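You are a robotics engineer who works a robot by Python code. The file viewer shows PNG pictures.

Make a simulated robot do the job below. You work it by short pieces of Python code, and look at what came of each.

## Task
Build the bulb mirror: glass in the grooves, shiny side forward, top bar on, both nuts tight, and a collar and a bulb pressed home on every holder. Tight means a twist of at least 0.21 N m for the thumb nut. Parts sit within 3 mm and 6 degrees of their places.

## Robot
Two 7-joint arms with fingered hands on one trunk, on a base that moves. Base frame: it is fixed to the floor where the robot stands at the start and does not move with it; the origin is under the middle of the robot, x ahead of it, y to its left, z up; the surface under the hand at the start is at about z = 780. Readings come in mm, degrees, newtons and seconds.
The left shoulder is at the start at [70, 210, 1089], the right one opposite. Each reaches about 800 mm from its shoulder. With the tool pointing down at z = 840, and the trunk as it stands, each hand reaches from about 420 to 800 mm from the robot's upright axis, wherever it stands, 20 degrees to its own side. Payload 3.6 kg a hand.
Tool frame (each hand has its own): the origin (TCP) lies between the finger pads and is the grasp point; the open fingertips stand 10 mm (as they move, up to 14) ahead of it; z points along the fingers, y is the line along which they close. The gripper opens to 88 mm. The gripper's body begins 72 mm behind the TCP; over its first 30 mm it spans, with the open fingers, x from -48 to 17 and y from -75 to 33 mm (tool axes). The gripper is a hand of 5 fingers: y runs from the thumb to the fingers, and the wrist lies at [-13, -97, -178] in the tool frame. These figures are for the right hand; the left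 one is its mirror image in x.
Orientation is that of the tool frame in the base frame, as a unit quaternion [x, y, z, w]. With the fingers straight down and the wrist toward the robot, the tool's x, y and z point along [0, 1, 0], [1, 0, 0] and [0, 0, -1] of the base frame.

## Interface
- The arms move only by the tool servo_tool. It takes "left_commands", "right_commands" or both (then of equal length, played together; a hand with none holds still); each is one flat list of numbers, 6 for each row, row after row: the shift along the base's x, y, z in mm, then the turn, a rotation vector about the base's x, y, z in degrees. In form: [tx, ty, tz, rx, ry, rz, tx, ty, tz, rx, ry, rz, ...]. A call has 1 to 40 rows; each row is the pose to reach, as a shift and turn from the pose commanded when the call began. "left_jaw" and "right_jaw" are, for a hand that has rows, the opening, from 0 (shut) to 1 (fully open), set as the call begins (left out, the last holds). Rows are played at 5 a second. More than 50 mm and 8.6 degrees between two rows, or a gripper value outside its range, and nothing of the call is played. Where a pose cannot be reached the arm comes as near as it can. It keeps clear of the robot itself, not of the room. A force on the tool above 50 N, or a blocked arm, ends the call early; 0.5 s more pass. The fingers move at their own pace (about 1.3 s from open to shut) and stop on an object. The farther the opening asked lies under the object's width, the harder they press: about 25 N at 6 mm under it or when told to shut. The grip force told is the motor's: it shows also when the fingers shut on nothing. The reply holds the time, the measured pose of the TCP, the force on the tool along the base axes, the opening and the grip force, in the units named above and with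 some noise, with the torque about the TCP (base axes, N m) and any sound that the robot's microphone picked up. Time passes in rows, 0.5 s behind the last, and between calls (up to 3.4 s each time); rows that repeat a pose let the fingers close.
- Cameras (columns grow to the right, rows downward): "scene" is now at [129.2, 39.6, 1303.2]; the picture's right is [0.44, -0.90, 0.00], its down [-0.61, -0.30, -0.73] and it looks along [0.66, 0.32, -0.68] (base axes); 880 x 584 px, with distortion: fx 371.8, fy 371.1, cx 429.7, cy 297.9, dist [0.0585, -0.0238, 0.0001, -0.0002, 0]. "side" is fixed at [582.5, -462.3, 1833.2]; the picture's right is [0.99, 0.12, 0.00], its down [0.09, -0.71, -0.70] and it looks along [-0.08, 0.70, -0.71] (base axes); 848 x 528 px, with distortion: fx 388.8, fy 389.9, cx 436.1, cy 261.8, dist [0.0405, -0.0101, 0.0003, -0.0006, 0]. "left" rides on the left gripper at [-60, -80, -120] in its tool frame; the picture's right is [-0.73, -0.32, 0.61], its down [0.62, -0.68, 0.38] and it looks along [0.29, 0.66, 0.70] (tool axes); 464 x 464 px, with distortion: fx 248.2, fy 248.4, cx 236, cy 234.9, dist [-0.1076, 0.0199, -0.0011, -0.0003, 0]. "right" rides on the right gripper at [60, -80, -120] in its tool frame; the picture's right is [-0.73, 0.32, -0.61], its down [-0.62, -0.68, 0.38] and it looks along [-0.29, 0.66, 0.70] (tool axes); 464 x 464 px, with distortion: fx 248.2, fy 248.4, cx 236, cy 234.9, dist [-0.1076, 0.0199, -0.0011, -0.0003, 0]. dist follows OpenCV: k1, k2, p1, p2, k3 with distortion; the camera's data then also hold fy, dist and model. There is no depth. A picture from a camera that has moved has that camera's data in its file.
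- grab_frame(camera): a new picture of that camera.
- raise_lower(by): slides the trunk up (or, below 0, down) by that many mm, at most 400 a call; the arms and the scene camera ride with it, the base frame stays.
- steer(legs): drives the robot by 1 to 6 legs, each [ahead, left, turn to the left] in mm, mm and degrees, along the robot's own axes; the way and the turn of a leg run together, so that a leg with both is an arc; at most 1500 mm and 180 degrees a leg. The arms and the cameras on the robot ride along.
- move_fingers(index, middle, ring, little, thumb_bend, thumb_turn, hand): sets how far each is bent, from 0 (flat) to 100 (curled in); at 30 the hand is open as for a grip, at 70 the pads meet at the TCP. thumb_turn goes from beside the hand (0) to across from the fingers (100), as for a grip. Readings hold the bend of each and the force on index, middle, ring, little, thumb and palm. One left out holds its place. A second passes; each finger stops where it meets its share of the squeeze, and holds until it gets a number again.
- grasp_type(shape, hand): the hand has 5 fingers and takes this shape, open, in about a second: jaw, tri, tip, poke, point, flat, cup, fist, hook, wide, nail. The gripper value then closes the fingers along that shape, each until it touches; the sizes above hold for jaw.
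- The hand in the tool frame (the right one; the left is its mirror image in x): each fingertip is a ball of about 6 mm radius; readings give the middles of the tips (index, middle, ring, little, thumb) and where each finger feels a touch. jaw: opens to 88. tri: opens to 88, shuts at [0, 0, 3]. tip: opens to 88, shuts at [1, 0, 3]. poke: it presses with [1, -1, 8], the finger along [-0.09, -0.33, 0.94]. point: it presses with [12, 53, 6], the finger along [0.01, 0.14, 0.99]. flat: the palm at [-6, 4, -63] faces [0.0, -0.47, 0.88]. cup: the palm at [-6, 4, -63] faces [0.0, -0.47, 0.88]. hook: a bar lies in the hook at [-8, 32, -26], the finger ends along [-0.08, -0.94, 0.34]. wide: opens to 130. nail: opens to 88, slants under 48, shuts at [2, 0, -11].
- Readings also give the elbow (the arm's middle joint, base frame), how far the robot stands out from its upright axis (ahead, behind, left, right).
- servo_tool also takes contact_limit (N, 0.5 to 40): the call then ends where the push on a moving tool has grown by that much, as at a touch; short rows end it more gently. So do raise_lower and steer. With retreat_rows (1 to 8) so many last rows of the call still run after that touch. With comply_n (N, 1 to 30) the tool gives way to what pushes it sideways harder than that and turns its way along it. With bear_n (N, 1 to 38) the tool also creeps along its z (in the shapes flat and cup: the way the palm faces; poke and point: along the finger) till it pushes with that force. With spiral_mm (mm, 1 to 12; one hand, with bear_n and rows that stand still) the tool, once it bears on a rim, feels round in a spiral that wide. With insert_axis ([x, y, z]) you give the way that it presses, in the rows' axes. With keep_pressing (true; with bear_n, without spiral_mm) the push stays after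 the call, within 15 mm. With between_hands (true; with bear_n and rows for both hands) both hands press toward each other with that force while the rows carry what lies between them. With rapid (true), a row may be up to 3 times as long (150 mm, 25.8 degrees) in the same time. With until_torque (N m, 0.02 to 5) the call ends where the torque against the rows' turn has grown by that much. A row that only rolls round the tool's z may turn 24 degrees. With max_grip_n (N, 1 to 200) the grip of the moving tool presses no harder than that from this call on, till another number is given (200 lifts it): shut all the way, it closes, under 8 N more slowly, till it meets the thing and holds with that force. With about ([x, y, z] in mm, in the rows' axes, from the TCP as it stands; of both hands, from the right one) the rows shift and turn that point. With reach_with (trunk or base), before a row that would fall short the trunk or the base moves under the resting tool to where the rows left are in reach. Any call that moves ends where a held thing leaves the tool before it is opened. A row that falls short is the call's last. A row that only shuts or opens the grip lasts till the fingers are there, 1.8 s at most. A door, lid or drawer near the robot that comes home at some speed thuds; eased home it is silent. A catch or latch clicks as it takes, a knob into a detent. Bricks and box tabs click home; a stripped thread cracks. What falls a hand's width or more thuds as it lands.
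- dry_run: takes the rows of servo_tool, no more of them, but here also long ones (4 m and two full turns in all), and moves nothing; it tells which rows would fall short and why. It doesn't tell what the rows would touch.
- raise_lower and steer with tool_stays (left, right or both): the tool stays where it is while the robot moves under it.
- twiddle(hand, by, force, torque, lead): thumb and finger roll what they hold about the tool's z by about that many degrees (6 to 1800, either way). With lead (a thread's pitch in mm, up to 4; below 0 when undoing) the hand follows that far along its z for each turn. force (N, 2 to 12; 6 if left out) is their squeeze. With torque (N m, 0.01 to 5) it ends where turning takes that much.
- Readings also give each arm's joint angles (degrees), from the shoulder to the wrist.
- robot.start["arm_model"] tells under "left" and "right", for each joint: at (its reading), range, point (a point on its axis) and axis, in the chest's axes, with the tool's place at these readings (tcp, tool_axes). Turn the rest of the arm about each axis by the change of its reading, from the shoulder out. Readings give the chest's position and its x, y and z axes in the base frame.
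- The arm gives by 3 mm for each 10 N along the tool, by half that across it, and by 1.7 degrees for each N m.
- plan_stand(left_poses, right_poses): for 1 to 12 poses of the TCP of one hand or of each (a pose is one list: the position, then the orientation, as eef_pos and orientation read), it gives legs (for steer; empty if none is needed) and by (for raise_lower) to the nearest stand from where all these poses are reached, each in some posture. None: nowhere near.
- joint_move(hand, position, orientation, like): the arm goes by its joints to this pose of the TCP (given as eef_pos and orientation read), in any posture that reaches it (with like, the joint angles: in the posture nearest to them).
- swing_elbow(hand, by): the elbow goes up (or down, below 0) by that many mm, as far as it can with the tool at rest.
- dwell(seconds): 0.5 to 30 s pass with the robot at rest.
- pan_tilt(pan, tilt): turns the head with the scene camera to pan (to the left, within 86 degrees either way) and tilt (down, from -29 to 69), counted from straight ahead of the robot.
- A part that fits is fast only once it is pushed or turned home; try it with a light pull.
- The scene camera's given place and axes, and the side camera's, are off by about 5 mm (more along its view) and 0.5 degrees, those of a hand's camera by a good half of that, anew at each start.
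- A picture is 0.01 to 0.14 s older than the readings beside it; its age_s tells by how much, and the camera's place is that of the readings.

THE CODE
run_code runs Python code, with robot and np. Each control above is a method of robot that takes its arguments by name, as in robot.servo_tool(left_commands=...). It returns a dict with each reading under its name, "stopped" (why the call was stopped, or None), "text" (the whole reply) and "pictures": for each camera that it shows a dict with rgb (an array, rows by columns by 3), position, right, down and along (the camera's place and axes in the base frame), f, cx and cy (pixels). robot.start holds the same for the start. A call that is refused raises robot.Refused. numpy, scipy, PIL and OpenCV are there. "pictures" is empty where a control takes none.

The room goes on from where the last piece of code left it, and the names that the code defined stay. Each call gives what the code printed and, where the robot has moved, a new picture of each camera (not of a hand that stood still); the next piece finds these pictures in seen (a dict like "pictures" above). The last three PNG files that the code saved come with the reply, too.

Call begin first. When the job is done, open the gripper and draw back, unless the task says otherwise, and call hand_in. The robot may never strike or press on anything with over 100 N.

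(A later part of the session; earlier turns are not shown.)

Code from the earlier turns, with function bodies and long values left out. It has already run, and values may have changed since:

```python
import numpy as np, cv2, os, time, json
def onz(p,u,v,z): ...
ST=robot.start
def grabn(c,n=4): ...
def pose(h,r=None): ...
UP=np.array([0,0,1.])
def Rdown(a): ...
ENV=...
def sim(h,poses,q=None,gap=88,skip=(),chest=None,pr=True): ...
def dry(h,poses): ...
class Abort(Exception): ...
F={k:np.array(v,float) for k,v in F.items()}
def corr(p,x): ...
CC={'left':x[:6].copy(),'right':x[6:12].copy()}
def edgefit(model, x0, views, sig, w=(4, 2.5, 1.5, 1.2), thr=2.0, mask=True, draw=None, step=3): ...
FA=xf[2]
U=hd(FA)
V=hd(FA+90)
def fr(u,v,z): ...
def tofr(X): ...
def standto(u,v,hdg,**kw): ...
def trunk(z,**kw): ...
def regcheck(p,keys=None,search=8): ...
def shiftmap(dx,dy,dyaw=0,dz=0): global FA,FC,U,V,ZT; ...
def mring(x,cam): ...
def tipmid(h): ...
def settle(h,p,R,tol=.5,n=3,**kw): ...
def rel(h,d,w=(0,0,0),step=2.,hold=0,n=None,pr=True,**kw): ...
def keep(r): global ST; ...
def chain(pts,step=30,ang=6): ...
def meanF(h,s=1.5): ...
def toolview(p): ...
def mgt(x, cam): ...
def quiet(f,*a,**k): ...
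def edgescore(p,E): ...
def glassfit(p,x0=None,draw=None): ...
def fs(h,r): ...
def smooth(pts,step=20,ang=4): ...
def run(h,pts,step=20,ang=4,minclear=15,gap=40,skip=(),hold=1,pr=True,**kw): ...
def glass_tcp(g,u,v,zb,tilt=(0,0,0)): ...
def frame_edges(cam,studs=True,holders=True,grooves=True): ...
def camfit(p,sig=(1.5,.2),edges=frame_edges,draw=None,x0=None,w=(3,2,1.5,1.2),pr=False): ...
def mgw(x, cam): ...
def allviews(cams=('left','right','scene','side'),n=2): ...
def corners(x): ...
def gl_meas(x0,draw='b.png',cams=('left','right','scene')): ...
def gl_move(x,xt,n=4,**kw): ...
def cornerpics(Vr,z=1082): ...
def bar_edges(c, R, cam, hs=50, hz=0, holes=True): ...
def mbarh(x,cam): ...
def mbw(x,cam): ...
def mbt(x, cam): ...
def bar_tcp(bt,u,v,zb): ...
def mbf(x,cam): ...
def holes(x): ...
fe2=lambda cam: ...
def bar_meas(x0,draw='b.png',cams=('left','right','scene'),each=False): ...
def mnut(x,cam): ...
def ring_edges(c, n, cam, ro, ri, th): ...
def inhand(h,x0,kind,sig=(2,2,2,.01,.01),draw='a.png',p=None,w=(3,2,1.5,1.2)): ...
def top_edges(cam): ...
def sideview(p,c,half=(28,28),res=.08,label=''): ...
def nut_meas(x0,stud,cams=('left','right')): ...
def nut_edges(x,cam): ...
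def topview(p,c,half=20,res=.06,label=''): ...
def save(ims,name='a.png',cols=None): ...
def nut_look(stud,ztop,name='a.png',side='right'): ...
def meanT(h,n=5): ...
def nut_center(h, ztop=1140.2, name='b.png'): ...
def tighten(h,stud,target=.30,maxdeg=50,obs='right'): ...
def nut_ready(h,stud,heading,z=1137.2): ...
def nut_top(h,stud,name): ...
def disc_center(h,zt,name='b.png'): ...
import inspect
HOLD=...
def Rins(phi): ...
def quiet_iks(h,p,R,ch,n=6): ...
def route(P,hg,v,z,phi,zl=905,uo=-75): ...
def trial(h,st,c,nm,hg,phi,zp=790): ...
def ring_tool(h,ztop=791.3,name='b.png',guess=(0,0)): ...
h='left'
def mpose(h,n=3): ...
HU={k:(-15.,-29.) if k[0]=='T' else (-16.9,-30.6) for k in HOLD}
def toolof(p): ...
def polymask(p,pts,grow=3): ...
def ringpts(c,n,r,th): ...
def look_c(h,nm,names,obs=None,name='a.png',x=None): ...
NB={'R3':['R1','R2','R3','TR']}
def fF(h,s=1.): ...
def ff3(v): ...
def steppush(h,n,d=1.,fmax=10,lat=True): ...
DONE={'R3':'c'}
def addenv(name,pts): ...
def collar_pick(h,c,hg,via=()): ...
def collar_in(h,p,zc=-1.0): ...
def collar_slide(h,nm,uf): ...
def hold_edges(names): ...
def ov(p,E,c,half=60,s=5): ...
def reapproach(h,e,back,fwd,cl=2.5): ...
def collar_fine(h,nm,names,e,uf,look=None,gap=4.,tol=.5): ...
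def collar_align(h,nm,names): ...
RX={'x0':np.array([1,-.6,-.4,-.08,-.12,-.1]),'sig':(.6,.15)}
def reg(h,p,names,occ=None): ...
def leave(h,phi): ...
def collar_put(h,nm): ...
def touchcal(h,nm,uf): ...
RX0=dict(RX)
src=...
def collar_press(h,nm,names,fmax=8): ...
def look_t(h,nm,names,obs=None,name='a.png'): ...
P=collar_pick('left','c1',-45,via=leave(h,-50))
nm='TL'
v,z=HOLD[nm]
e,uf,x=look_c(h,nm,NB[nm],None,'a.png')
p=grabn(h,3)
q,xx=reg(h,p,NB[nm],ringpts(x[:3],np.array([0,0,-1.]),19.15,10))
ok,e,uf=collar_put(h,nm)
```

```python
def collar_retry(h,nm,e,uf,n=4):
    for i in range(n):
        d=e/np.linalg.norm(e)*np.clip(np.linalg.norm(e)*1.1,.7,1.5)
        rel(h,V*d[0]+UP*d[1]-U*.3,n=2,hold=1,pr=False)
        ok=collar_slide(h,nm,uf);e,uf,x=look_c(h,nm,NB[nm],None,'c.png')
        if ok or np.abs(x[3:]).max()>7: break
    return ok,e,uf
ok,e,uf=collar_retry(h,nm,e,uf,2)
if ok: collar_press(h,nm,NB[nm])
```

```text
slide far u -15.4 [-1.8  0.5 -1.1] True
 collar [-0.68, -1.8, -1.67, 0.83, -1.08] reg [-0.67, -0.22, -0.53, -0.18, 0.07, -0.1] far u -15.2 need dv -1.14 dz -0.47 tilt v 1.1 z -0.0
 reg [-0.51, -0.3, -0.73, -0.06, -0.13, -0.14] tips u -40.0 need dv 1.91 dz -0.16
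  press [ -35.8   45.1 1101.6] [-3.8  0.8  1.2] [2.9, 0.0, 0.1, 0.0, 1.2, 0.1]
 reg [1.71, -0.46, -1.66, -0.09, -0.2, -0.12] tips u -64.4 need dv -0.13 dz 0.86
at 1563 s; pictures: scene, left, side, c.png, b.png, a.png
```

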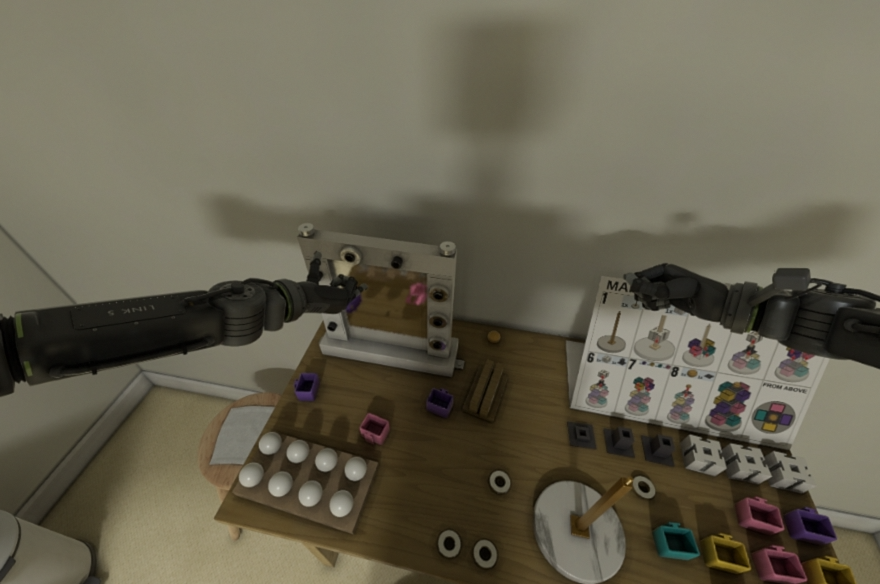

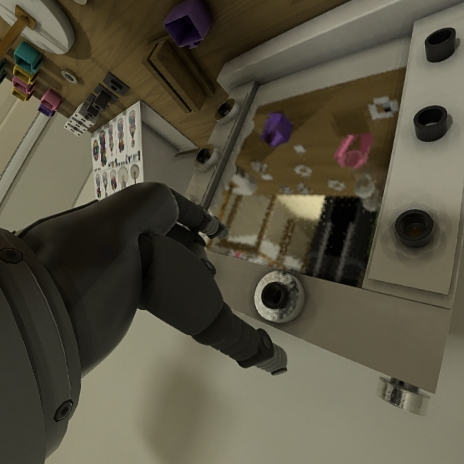

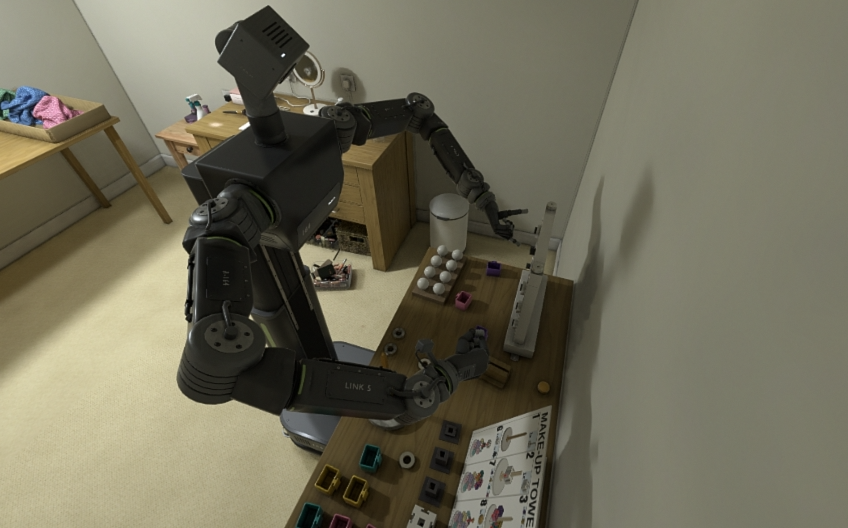

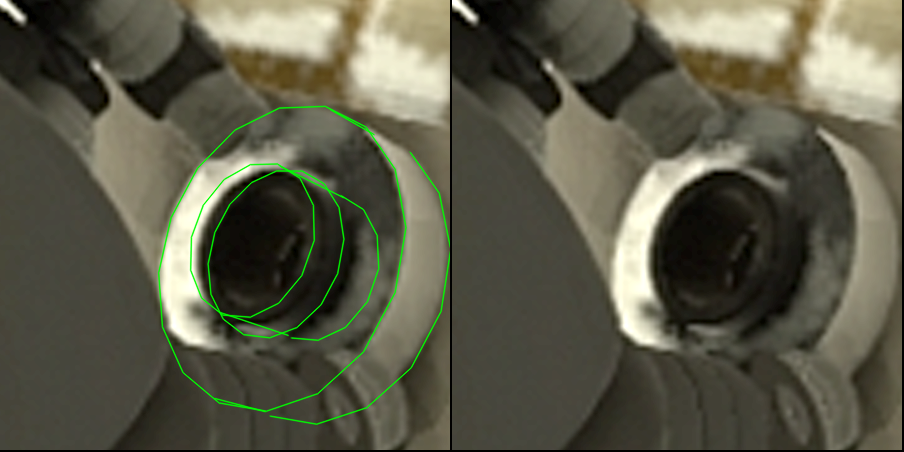

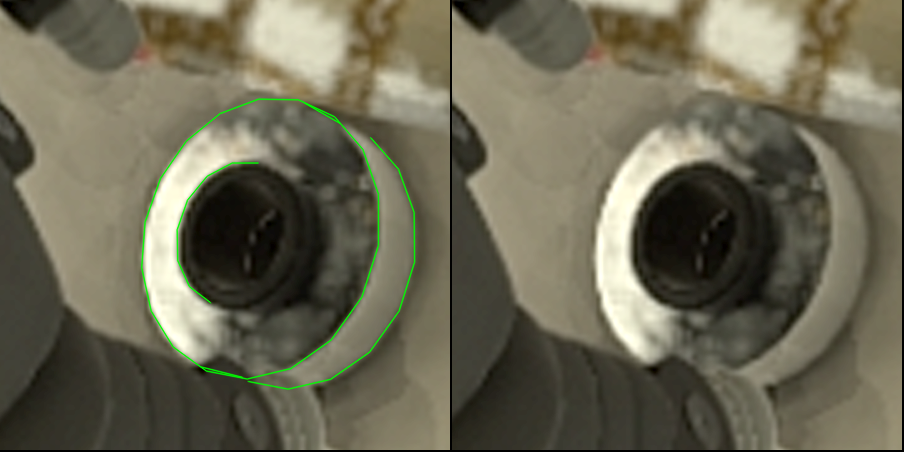

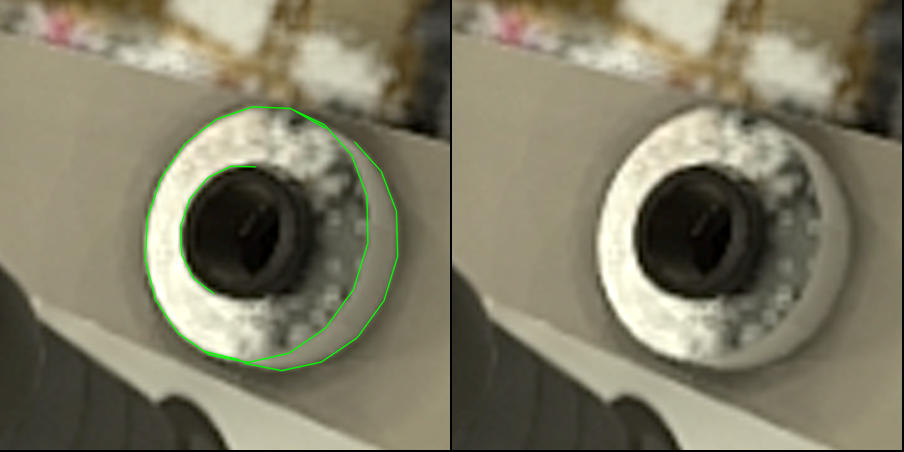

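```python
HOLD['TL']=(45.6,1104.0)
def collar_put(h,nm):
    uf=collar_align(h,nm,NB[nm])
    ok=collar_slide(h,nm,uf);e,uf,x=look_c(h,nm,NB[nm],None,'c.png')
    if not ok: ok,e,uf=collar_retry(h,nm,e,uf,3)
    print(ok)
    if ok: collar_press(h,nm,NB[nm])
    return ok,e,uf
P=collar_pick('left','c3',-45,via=leave(h,-50))
nm='L3';v,z=HOLD[nm];NB[nm]=['L3','L2','L1','R1']
run(h,route(P,-45,v,z,-50,uo=-85)[1:],step=25,ang=5,gap=34);fs(h,ST)
ok,e,uf=collar_put(h,nm)
```

```text
sim err 0 margin 19 [('table', 23), ('hold', 41), ('bar', 49)] q [  3.  30. -63. 105.   1. -45.  25.] elb [ 250.  589. 1071.]
  err 2.0
t=1572 stop=None
 L p=[374.2 230.6 811.3] y=[0.546, -0.838, -0.001] z=[0.001, 0.002, -1.0] F=[-0.5, 0.4, -0.3] T=[-0.01, 0.03, -0.02] gap=54.6 gf=0.1 ff=[0.0, 0.1, 0.0, 0.1, 0.0, 0.1]
    q=[4, 30, -64, 105, 0, -45, 26] elb=[251, 590, 1069]
  ring in tool [ 0.9 -0.2 20.5] r 18.9 10.6 q 0.72 m 0.78
  touch z 790.1 True
  ring in tool [-1.5  0.2 -1.2] r 19.0 10.5 q 0.74 m 0.73
1582.6 tips [[0.4, 20.2, 2.6], [8.0, -3.2, -46.6], [0.3, -25.0, 3.1]] ff [4.0, 0.0, 0.1, 0.1, 3.9, 0.0] gf 4.4 [56.0, 99.0, 100.0, 100.0, 54.0, 100.0] tip
  in hand [-0.8 -2.4 -2.   1.8 -1.2]
  sim err 0 margin 18 [('hold', 46), ('table', 49), ('postL', 59)] q [  7.  57. -21.  92. -74.  21.   2.] elb [ 293.  703. 1178.]
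  err 1.4
t=1591 stop=None
 L p=[ 723.3  506.4 1039.9] y=[-0.154, -0.748, -0.646] z=[0.98, -0.2, -0.003] F=[0.1, 0.7, -0.3] T=[0.0, 0.02, 0.0] gap=30.5 gf=5.8 ff=[5.0, 0.0, 0.0, 0.0, 4.9, 0.0]
    q=[7, 58, -22, 93, -76, 20, 4] elb=[295, 713, 1181]
1590.9 tips [[-0.1, 21.3, 3.8], [6.8, -2.8, -49.7], [0.3, -25.0, 3.1]] ff [5.0, 0.0, 0.0, 0.0, 4.9, 0.0] gf 5.8 [56.0, 100.0, 100.0, 100.0, 55.0, 100.0] tip
 collar [0.32, -1.94, -0.81, 2.05, -1.3] reg [1.31, -1.27, -0.42, -0.12, -0.19, -0.07] far u -74.3 need dv -0.88 dz -1.02 tilt v 2.6 z 0.3
 collar [0.31, -1.93, -0.83, 2.54, -0.9] reg [0.51, -0.42, 0.01, -0.07, -0.12, -0.15] far u -44.5 need dv -0.50 dz -0.89 tilt v 2.7 z 0.7
 collar [0.31, -1.93, -0.82, 2.34, -1.24] reg [0.98, -0.23, -0.61, -0.05, -0.07, -0.12] far u -35.8 need dv 1.28 dz 0.76 tilt v 2.8 z 0.4
 collar [0.31, -1.92, -0.84, 2.63, -0.8] reg [1.69, 0.31, -0.44, -0.1, -0.09, -0.1] far u -34.7 need dv -0.76 dz -0.16 tilt v 2.8 z 1.0
 collar [0.31, -1.94, -0.79, 2.41, -1.32] reg [1.71, 0.3, -0.51, -0.1, -0.1, -0.1] far u -34.4 need dv -0.43 dz -0.13 tilt v 2.9 z 0.4
  slide far u -16.9 [-3.2  0.   0.2] True
 collar [0.19, -2.08, -1.6, 1.47, 0.83] reg [0.79, -0.89, 0.05, -0.2, -0.07, -0.15] far u -17.7 need dv 0.41 dz -0.30 tilt v 0.8 z 1.5
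True
 reg [1.41, -0.45, -0.51, -0.11, -0.05, -0.07] tips u -40.5 need dv 0.56 dz -0.39
  press [ -38.1  124.1 1038. ] [-4.2  2.   0.1] [0.0, 0.1, 0.0, 0.0, 4.3, 0.0]
 reg [1.58, -0.94, -0.18, -0.08, -0.13, -0.09] tips u -65.0 need dv 1.51 dz 2.18
at 1620 s; pictures: scene, left, side, c.png, b.png, a.png
```

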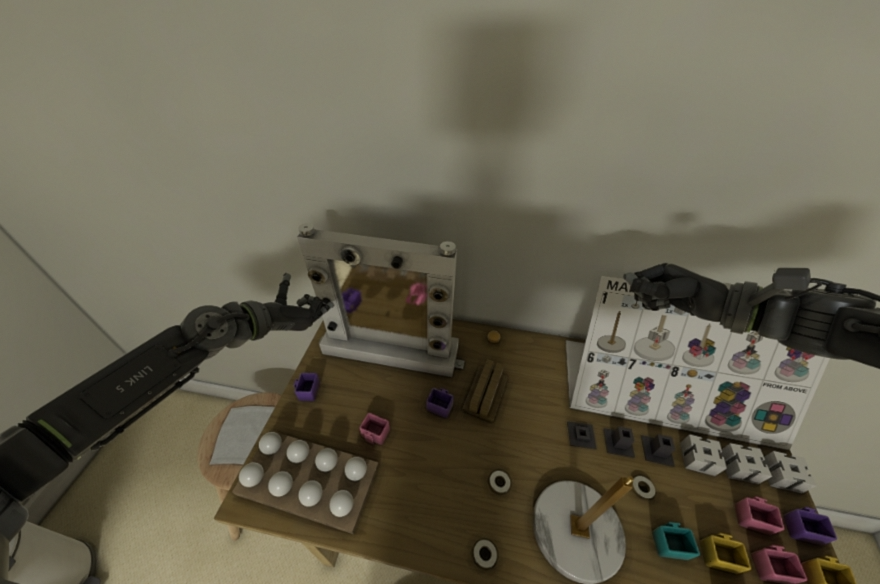

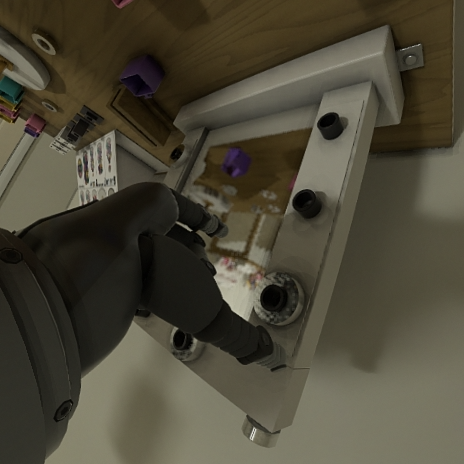

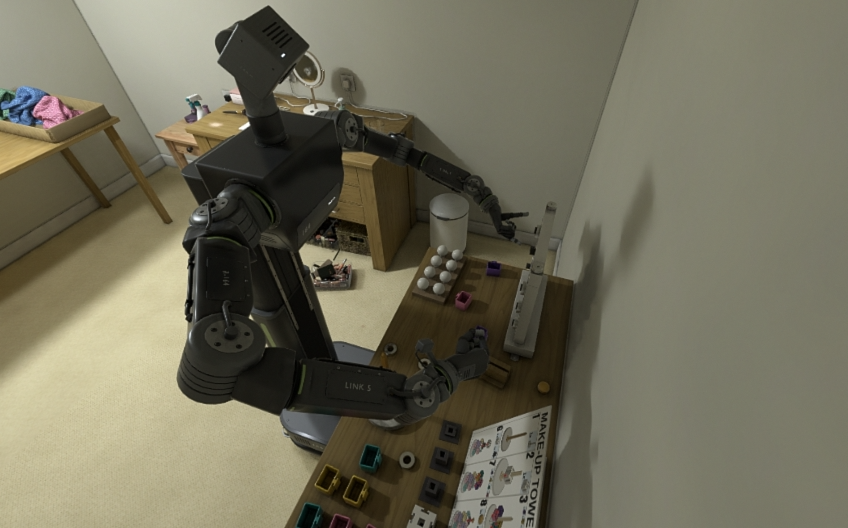

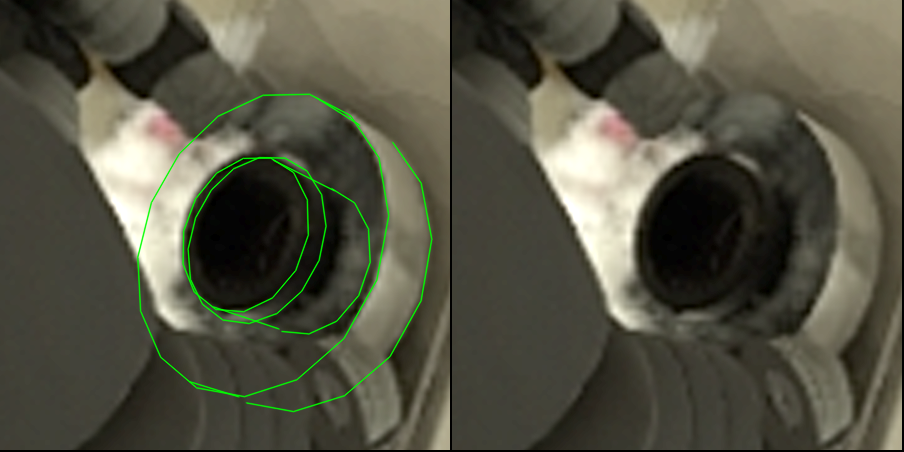

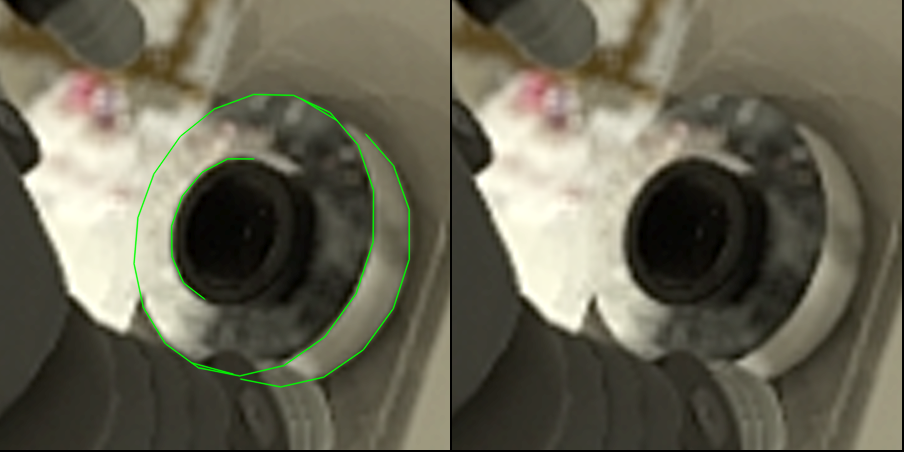

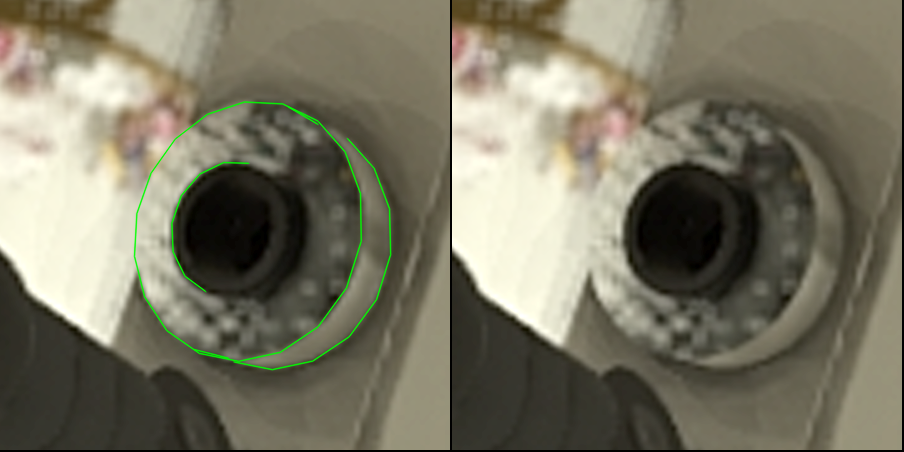

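```python
P=collar_pick('left','c4',-45,via=leave(h,-50))
nm='L2';v,z=HOLD[nm];NB[nm]=['L3','L2','L1']
run(h,route(P,-45,v,z,-50,uo=-85)[1:],step=25,ang=5,gap=34);fs(h,ST)
ok,e,uf=collar_put(h,nm)
```

```text
sim err 0 margin 14 [('table', 23), ('hold', 37), ('postL', 48)] q [  3.  19. -64. 100.  -3. -49.  25.] elb [ 242.  536. 1051.]
  err 1.2
t=1628 stop=None
 L p=[361.8 171.7 812.9] y=[0.547, -0.837, 0.002] z=[0.001, -0.002, -1.0] F=[-1.0, 0.7, 0.7] T=[-0.03, -0.01, 0.01] gap=53.4 gf=0.0 ff=[0.0, 0.0, 0.0, 0.0, 0.0, 0.1]
    q=[5, 20, -66, 100, -4, -49, 28] elb=[245, 541, 1052]
  ring in tool [ 0.3 -0.1 22.1] r 19.0 10.6 q 0.79 m 0.77
  touch z 789.5 True
  ring in tool [-0.8 -0.7 -1.2] r 18.9 10.5 q 0.71 m 0.74
1637.5 tips [[0.3, 20.9, 2.9], [7.1, -2.7, -49.4], [0.2, -22.9, 1.8]] ff [8.2, 0.1, 0.0, 0.0, 8.3, 0.0] gf 8.4 [56.0, 100.0, 100.0, 100.0, 55.0, 100.0] tip
  in hand [ 0.1 -1.2 -1.5  1.9 -1.2]
  sim err 0 margin 15 [('hold', 46), ('table', 48), ('postL', 59)] q [  6.  42. -15.  77. -69.  29. -20.] elb [ 287.  652. 1122.]
  err 1.2
t=1645 stop=None
 L p=[722.1 507.1 960.5] y=[-0.157, -0.751, -0.642] z=[0.978, -0.207, 0.003] F=[0.3, 0.1, -0.1] T=[-0.03, 0.02, 0.0] gap=29.8 gf=9.3 ff=[8.6, 0.0, 0.0, 0.0, 8.6, 0.0]
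    q=[42, 63, -83, 78, -136, -19, 80] elb=[356, 702, 1226]
1645.3 tips [[0.3, 20.9, 2.9], [7.1, -2.7, -49.4], [-0.4, -23.0, 2.9]] ff [8.6, 0.0, 0.0, 0.0, 8.6, 0.0] gf 9.3 [56.0, 100.0, 100.0, 100.0, 56.0, 100.0] tip
 collar [0.22, -1.04, -1.02, 0.98, -1.28] reg [1.74, -0.26, -0.71, -0.14, -0.07, -0.02] far u -75.5 need dv -0.24 dz -2.09 tilt v 1.5 z -0.2
 collar [0.3, -1.04, -1.01, 1.34, -0.79] reg [1.05, -0.49, -0.5, -0.11, -0.14, -0.09] far u -46.9 need dv 1.38 dz -0.48 tilt v 1.3 z 0.4
 collar [0.53, -0.94, -1.13, 1.61, -0.98] reg [0.91, -0.77, 0.11, -0.12, -0.18, -0.1] far u -35.2 need dv -0.06 dz 1.37 tilt v 1.7 z 0.5
 collar [0.21, -0.97, -1.07, 1.98, -0.72] reg [0.34, -0.94, -1.17, -0.04, -0.11, -0.15] far u -33.7 need dv 0.19 dz -0.78 tilt v 1.8 z 0.8
 collar [0.54, -0.97, -1.06, 1.74, -1.06] reg [1.21, -0.08, 0.28, -0.14, -0.19, -0.04] far u -34.6 need dv -0.39 dz 0.25 tilt v 1.9 z 0.4
  slide far u -18.0 [-1.5  0.3  0.2] True
 collar [0.42, -0.81, -1.21, 1.63, 0.31] reg [0.15, -0.47, -0.23, -0.08, -0.1, -0.1] far u -17.5 need dv 0.12 dz 0.16 tilt v 0.8 z 1.4
True
 reg [2.17, -0.98, 1.1, -0.15, -0.2, -0.04] tips u -40.0 need dv -0.14 dz 0.24
  press [-37.4 124.6 956.4] [-4.1 -0.3 -0.5] [3.3, 0.0, 0.1, 0.0, 0.5, 0.0]
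 reg [0.94, -0.09, -0.25, -0.1, -0.14, -0.07] tips u -64.9 need dv 0.36 dz 0.75
at 1676 s; pictures: scene, left, side, c.png, b.png, a.png
```

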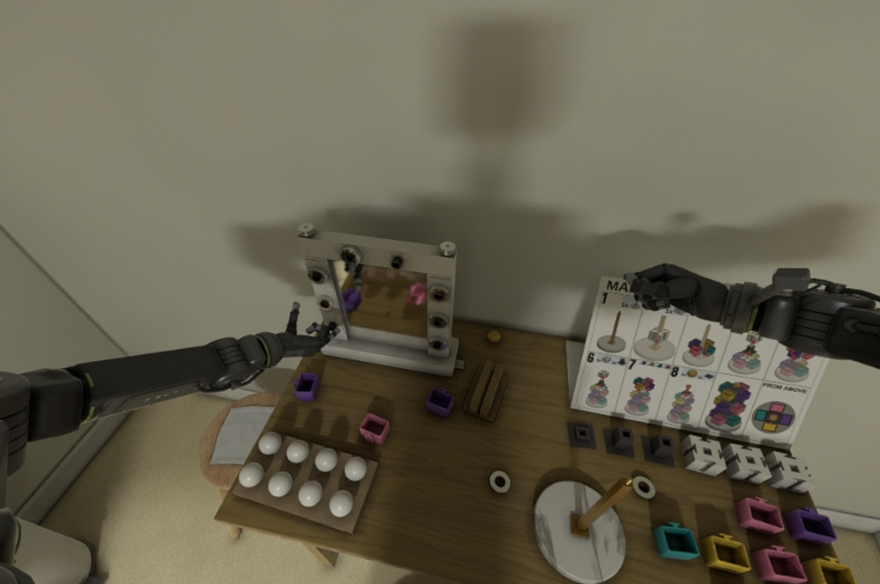

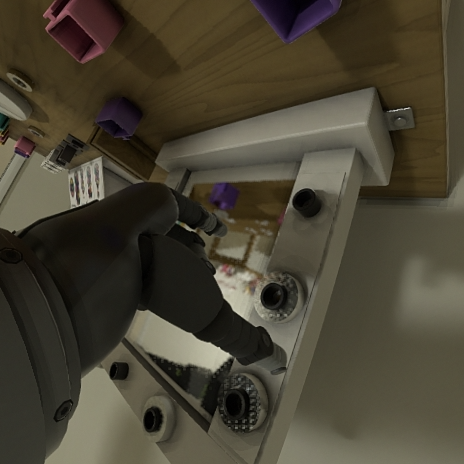

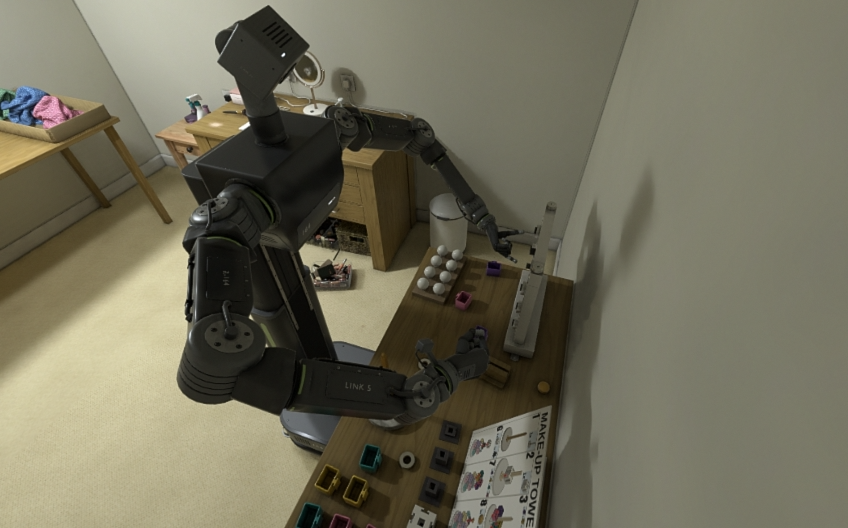

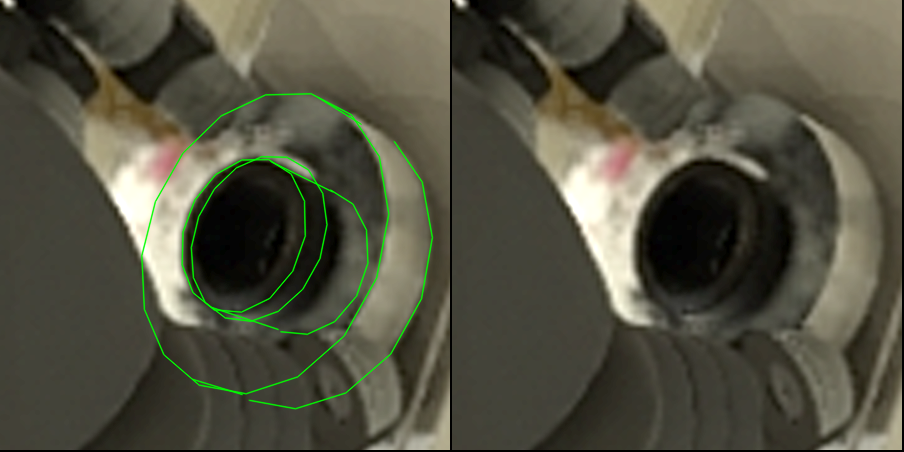

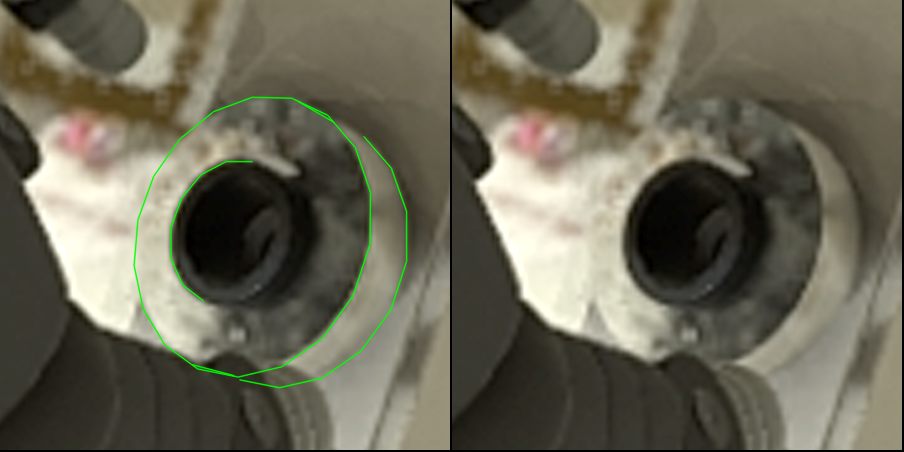

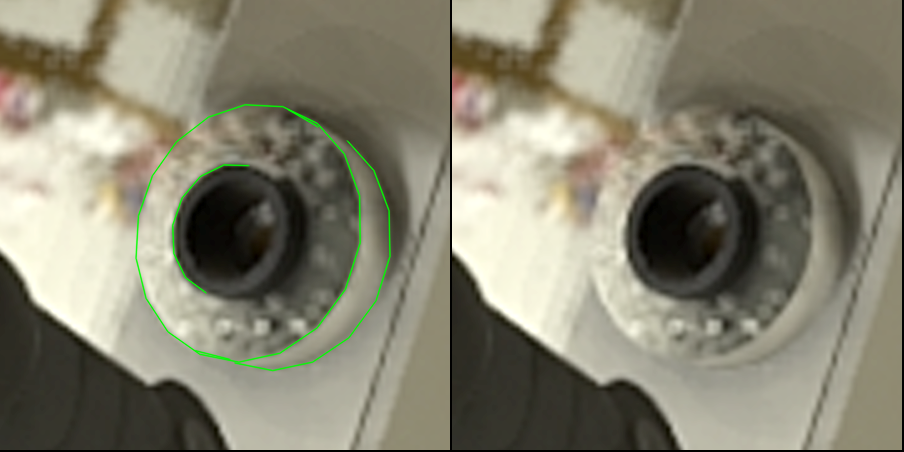

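```python
P=collar_pick('left','c5',-45,via=leave(h,-50))
nm='L1';v,z=HOLD[nm];NB[nm]=['L3','L2','L1','TL','TR']
run(h,route(P,-45,v,z,-50,uo=-85)[1:],step=25,ang=5,gap=34);fs(h,ST)
ok,e,uf=collar_put(h,nm)
```

```text
sim err 0 margin 21 [('table', 23), ('hold', 38), ('disc', 44)] q [ 26.  14. -73.  80.  14. -43.  27.] elb [ 346.  485. 1079.]
  err 1.8
t=1685 stop=None
 L p=[472.3 131.2 811.5] y=[0.55, -0.835, -0.005] z=[-0.005, 0.003, -1.0] F=[-0.4, 0.0, -0.4] T=[-0.03, 0.0, 0.0] gap=52.2 gf=0.1 ff=[0.0, 0.0, 0.1, 0.1, 0.0, 0.0]
    q=[24, 13, -69, 81, 13, -44, 23] elb=[332, 484, 1069]
  ring in tool [ 1.4  0.1 20.7] r 18.9 10.5 q 0.79 m 0.79
  touch z 790.8 True
  ring in tool [-1.3 -1.2 -1.2] r 18.9 10.5 q 0.78 m 0.70
1695.3 tips [[-1.0, 20.1, 3.3], [6.8, -1.7, -49.3], [-1.1, -23.1, 2.6]] ff [8.3, 0.0, 0.0, 0.1, 8.3, 0.0] gf 9.3 [56.0, 100.0, 100.0, 100.0, 55.0, 100.0] tip
  in hand [-0.6 -1.5 -2.   1.5 -1. ]
  sim err 0 margin 22 [('boxes', 28), ('tray', 34), ('hold', 46)] q [ 11.  30.  -9.  55. -63.  37. -43.] elb [ 304.  596. 1090.]
  err 2.3
t=1703 stop=None
 L p=[724.1 504.8 880.7] y=[-0.165, -0.747, -0.643] z=[0.978, -0.21, -0.006] F=[0.2, -0.3, 0.6] T=[0.02, 0.02, 0.02] gap=32.1 gf=9.0 ff=[8.5, 0.0, 0.0, 0.0, 8.5, 0.0]
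    q=[40, 50, -89, 57, -137, -30, 82] elb=[375, 650, 1178]
1703.2 tips [[-0.3, 19.3, 2.7], [6.8, -1.7, -49.3], [-0.9, -23.8, 2.8]] ff [8.5, 0.0, 0.0, 0.0, 8.5, 0.0] gf 9.0 [57.0, 100.0, 100.0, 100.0, 55.0, 100.0] tip
 collar [-0.2, -2.15, -1.23, 0.83, -0.69] reg [1.33, -0.32, -0.26, -0.03, -0.17, -0.09] far u -72.4 need dv -0.02 dz -2.61 tilt v 0.8 z -0.3
 collar [-0.43, -1.94, -1.8, 1.02, -1.24] reg [0.49, -1.21, -0.35, 0.05, -0.11, -0.17] far u -48.2 need dv -0.87 dz 0.36 tilt v 1.3 z -0.6
 collar [-0.6, -2.1, -1.67, 1.01, -1.07] reg [0.93, 0.11, -0.66, 0.03, -0.19, -0.13] far u -34.9 need dv -0.24 dz 0.27 tilt v 1.3 z -0.5
  slide far u -31.9 [-0.9  0.   0.2] True
  slide far u -31.5 [-3.   0.6 -0.1] True
 collar [-0.24, -1.45, -2.11, 1.96, -0.48] reg [1.38, -0.4, -0.21, 0.01, -0.12, -0.04] far u -32.3 need dv 0.65 dz 1.21 tilt v 1.6 z 0.5
  slide far u -18.4 [-2.3 -0.2  0.9] True
 collar [-0.0, -1.61, -1.74, 1.51, 0.27] reg [0.2, -0.25, 0.55, -0.15, -0.19, -0.13] far u -17.4 need dv -0.16 dz -0.72 tilt v 0.7 z 1.0
True
 reg [2.21, -0.8, 0.39, -0.01, -0.18, -0.09] tips u -40.1 need dv 1.74 dz -0.98
  press [-37.5 125.8 877.6] [-3.7 -0.2  0.2] [0.9, 0.0, 0.0, 0.0, 2.1, 0.0]
 reg [1.43, 0.22, -0.15, 0.02, -0.21, -0.07] tips u -65.9 need dv -0.38 dz 1.51
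at 1733 s; pictures: scene, left, side, c.png, b.png, a.png
```

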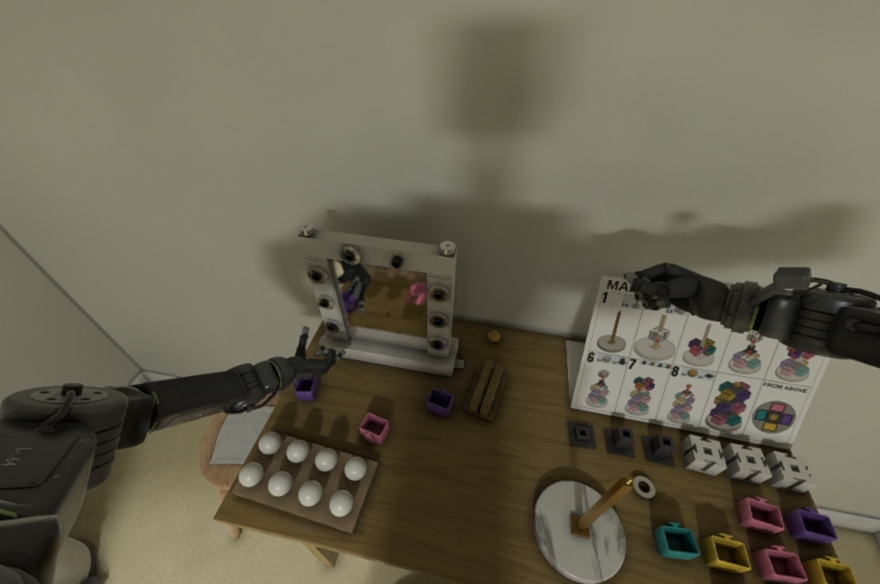

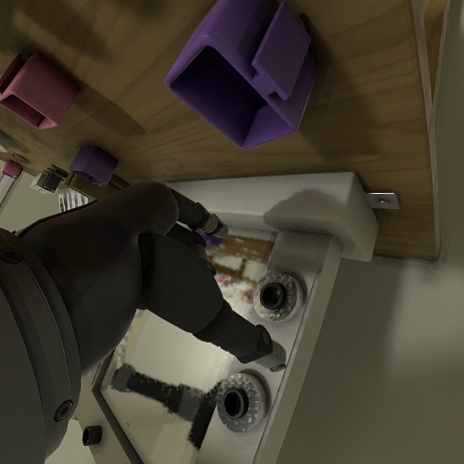

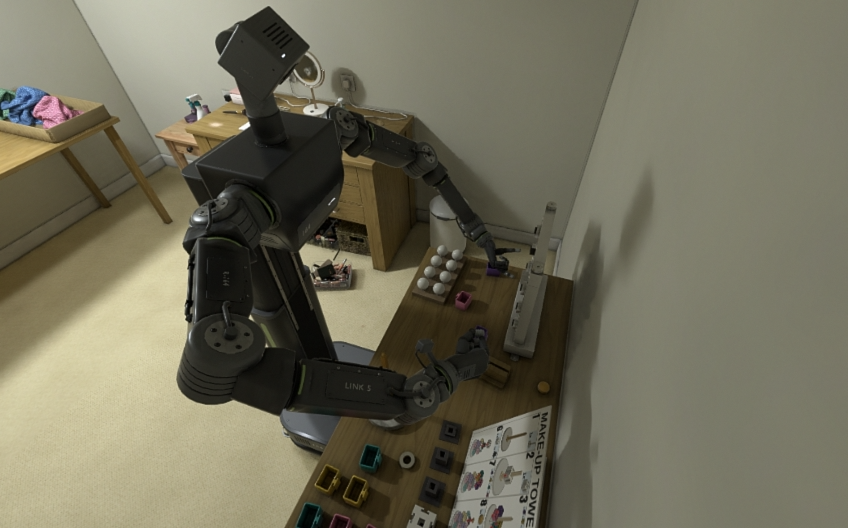

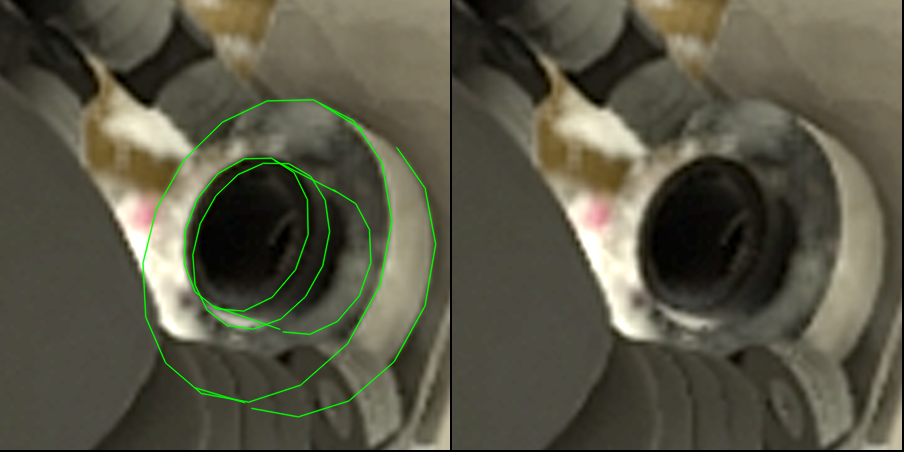

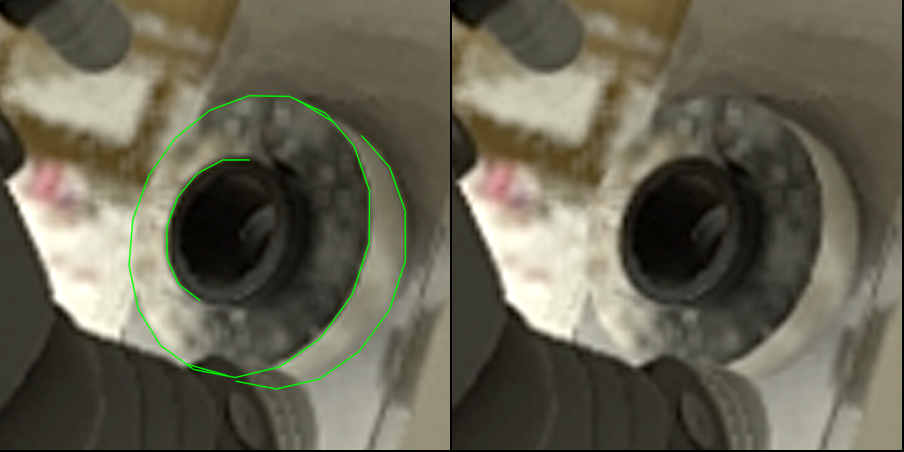

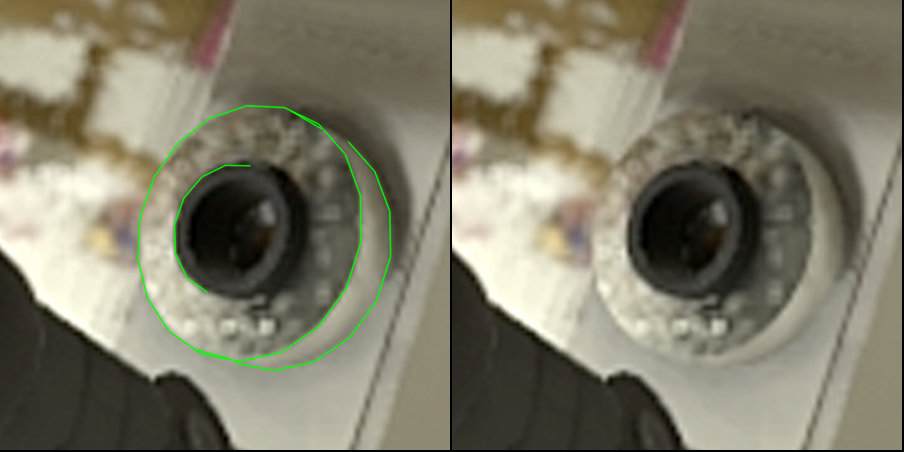

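```python
run('left',leave('left',-50)+[(fr(-290,90,930),Rdown(FA-30))],gap=88,minclear=10)
ps=grabn('scene',3);ps=corr(ps,CC['scene']) if 'scene' in CC else ps
def boxpts(u,v,du,dv,z1,z0=781,s=8): return np.array([fr(u+a,v+b,z) for a in np.arange(-du,du+.1,s) for b in np.arange(-dv,dv+.1,s) for z in np.linspace(z0,z1,4)])
T=[]
for nm_,px,zt,hw in [('teal',(677,536),822,30),('yel',(727,549),822,30),('pink',(761,511),822,30),('pink2',(779,561),822,30),('purp',(811,521),822,30),('w1',(705,449),835,30),('w2',(747,458),835,30),('w3',(792,467),835,30),('k1',(581,432),800,28),('k2',(621,436),825,28),('k3',(660,442),825,28)]:
    a=tofr(onz(ps,px[0],px[1],zt));print(nm_,a.round());T.append(boxpts(a[0],a[1],hw,hw,zt))
ENV['toys']=np.vstack(T)
save([topview(ps,F['c8'],170,.4)],'a.png')
```

```text
sim err 0 margin 28 [('boxes', 27), ('fbase', 31), ('hold', 46)] q [ 31.  83. -77. 115.  37. -18.  31.] elb [ 297.  754. 1294.]
  err 1.6
t=1741 stop=None
 L p=[515.4 512.5 929.6] y=[0.748, -0.664, -0.007] z=[-0.003, 0.007, -1.0] F=[0.0, 0.0, 0.0] T=[-0.03, 0.0, 0.0] gap=87.8 gf=0.1 ff=[0.0, 0.0, 0.0, 0.0, 0.0, 0.0]
    q=[30, 82, -75, 116, 36, -20, 32] elb=[295, 755, 1291]
teal [-287. -581.  822.]
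yel [-289. -655.  822.]
pink [-215. -730.  822.]
pink2 [-289. -731.  822.]
purp [-214. -807.  822.]
w1 [-127. -659.  835.]
w2 [-128. -730.  835.]
w3 [-128. -803.  835.]
k1 [-127. -446.  800.]
k2 [-131. -514.  825.]
k3 [-126. -586.  825.]
at 1741 s; pictures: scene, left, side, a.png
```

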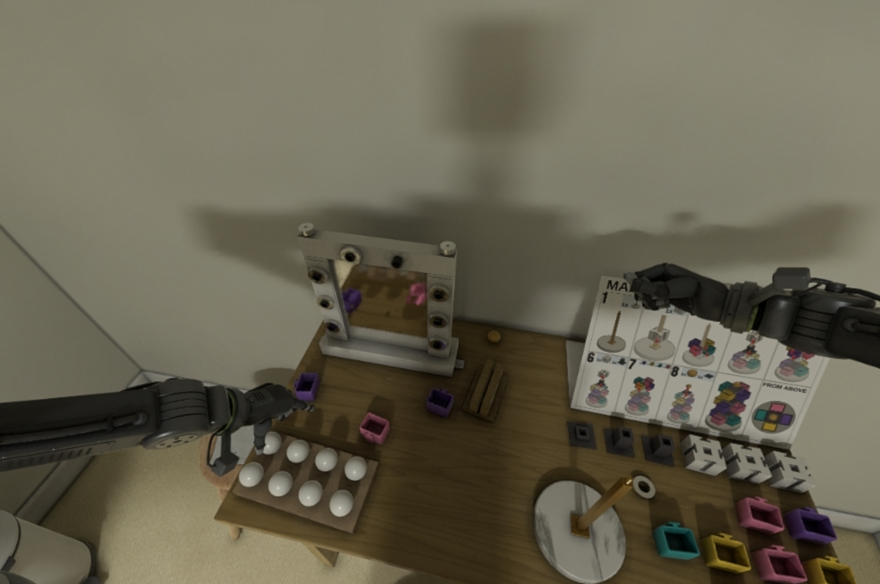

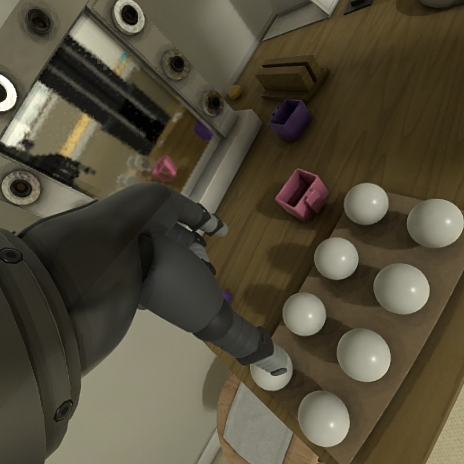

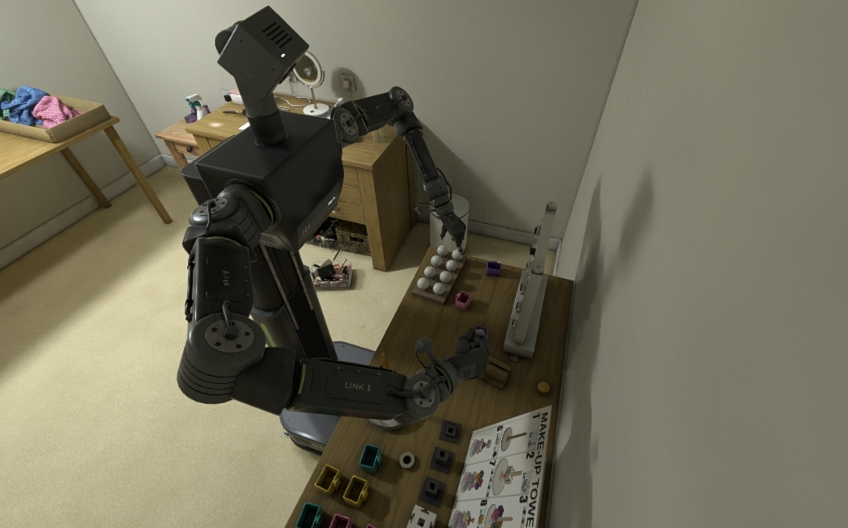

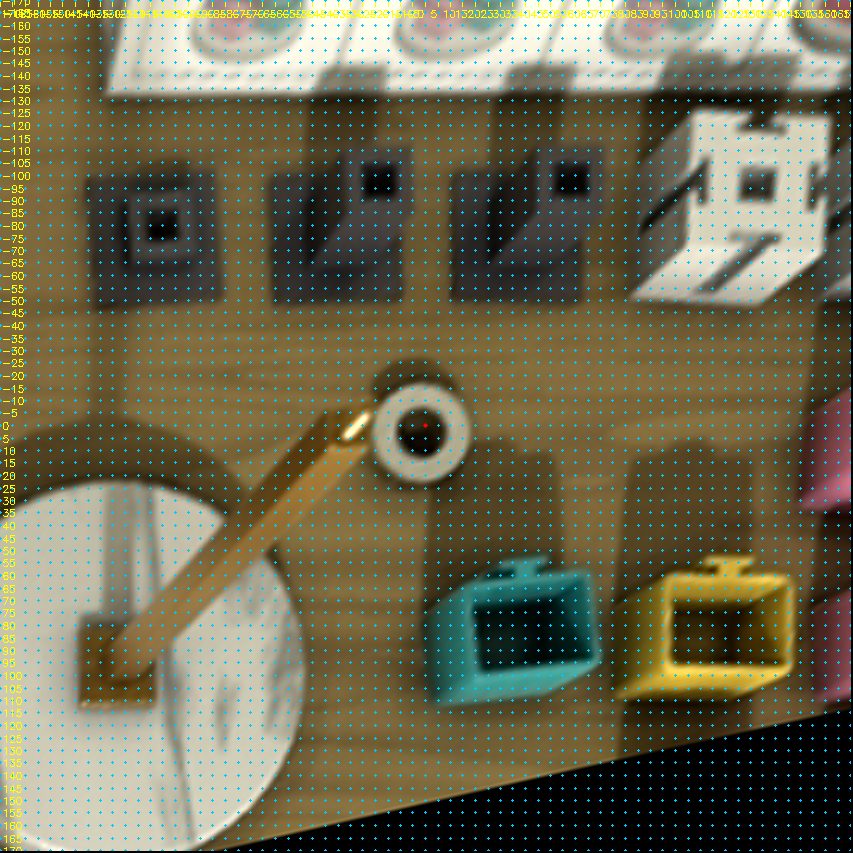

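```python
ENV['toys']=np.vstack([ENV['toys'],boxpts(-128,-520,16,16,845),boxpts(-128,-593,16,16,845)])
F['c8']=fr(-204.5,-555,791)
h='right';keep(robot.grasp_type(shape='tip',hand=h))
p0,R0=pose(h);P=F['c8']*[1,1,0]
for hg in (60,75):
    Rd=Rdown(FA+hg)
    pts=[(p0,R0),(fr(-150,-560,1120),Rins(90)),(fr(-200,-580,980),Rd),(P+UP*905,Rd),(P+UP*812,Rd),(P+UP*790,Rd)]
    ps_=smooth(pts,28,6);c,e,q=sim(h,ps_,gap=52,skip=('table',));print(dry(h,ps_)['text'][:250])
    pts=[(P+UP*830,Rd),(P+UP*905,Rd),(fr(-160,-600,1010),Rins(50)),(fr(-130,-560,1120),Rins(50)),(fr(-120,-200,1110),Rins(50)),(fr(-110,-45,1104),Rins(50)),(fr(-85,-45,1104),Rins(50))]
    ps_=smooth(pts,28,6);c,e,q=sim(h,ps_,q=q,gap=34)
```

```text
sim err 0 margin 21 [('toys', 0), ('disc', 57), ('poster', 89)] q [ 34.  48. -73.  56. -54.  36.  88.] elb [ 199. -177. 1167.]
every row is in reach
right fingertips at the last pose, as now bent (base frame): [[496.0, -100.0, 785.0], [471.0, -142.0, 828.0], [479.0, -153.0, 835.0], [485.0, -160.0, 840.0], [434.0, -172.0, 787.0]]
  sim err 160 margin 0 [('toys', 28), ('table', 47), ('pole', 57)] q [  91.  -12. -125.   80. -164.   52.  172.] elb [ 417.   81. 1337.]
  sim err 0 margin 21 [('toys', -4), ('disc', 49), ('poster', 91)] q [ 35.  43. -66.  46. -60.  51.  75.] elb [ 219. -159. 1155.]
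every row is in reach
right fingertips at the last pose, as now bent (base frame): [[486.0, -94.0, 785.0], [473.0, -141.0, 828.0], [483.0, -149.0, 835.0], [492.0, -155.0, 840.0], [445.0, -179.0, 787.0]]
  sim err 0 margin 20 [('toys', 25), ('table', 47), ('bar', 61)] q [ 60.  -3. -87.  80.  -3. -55. -50.] elb [ 378.   46. 1195.]
at 1743 s; pictures: scene, right, side
```

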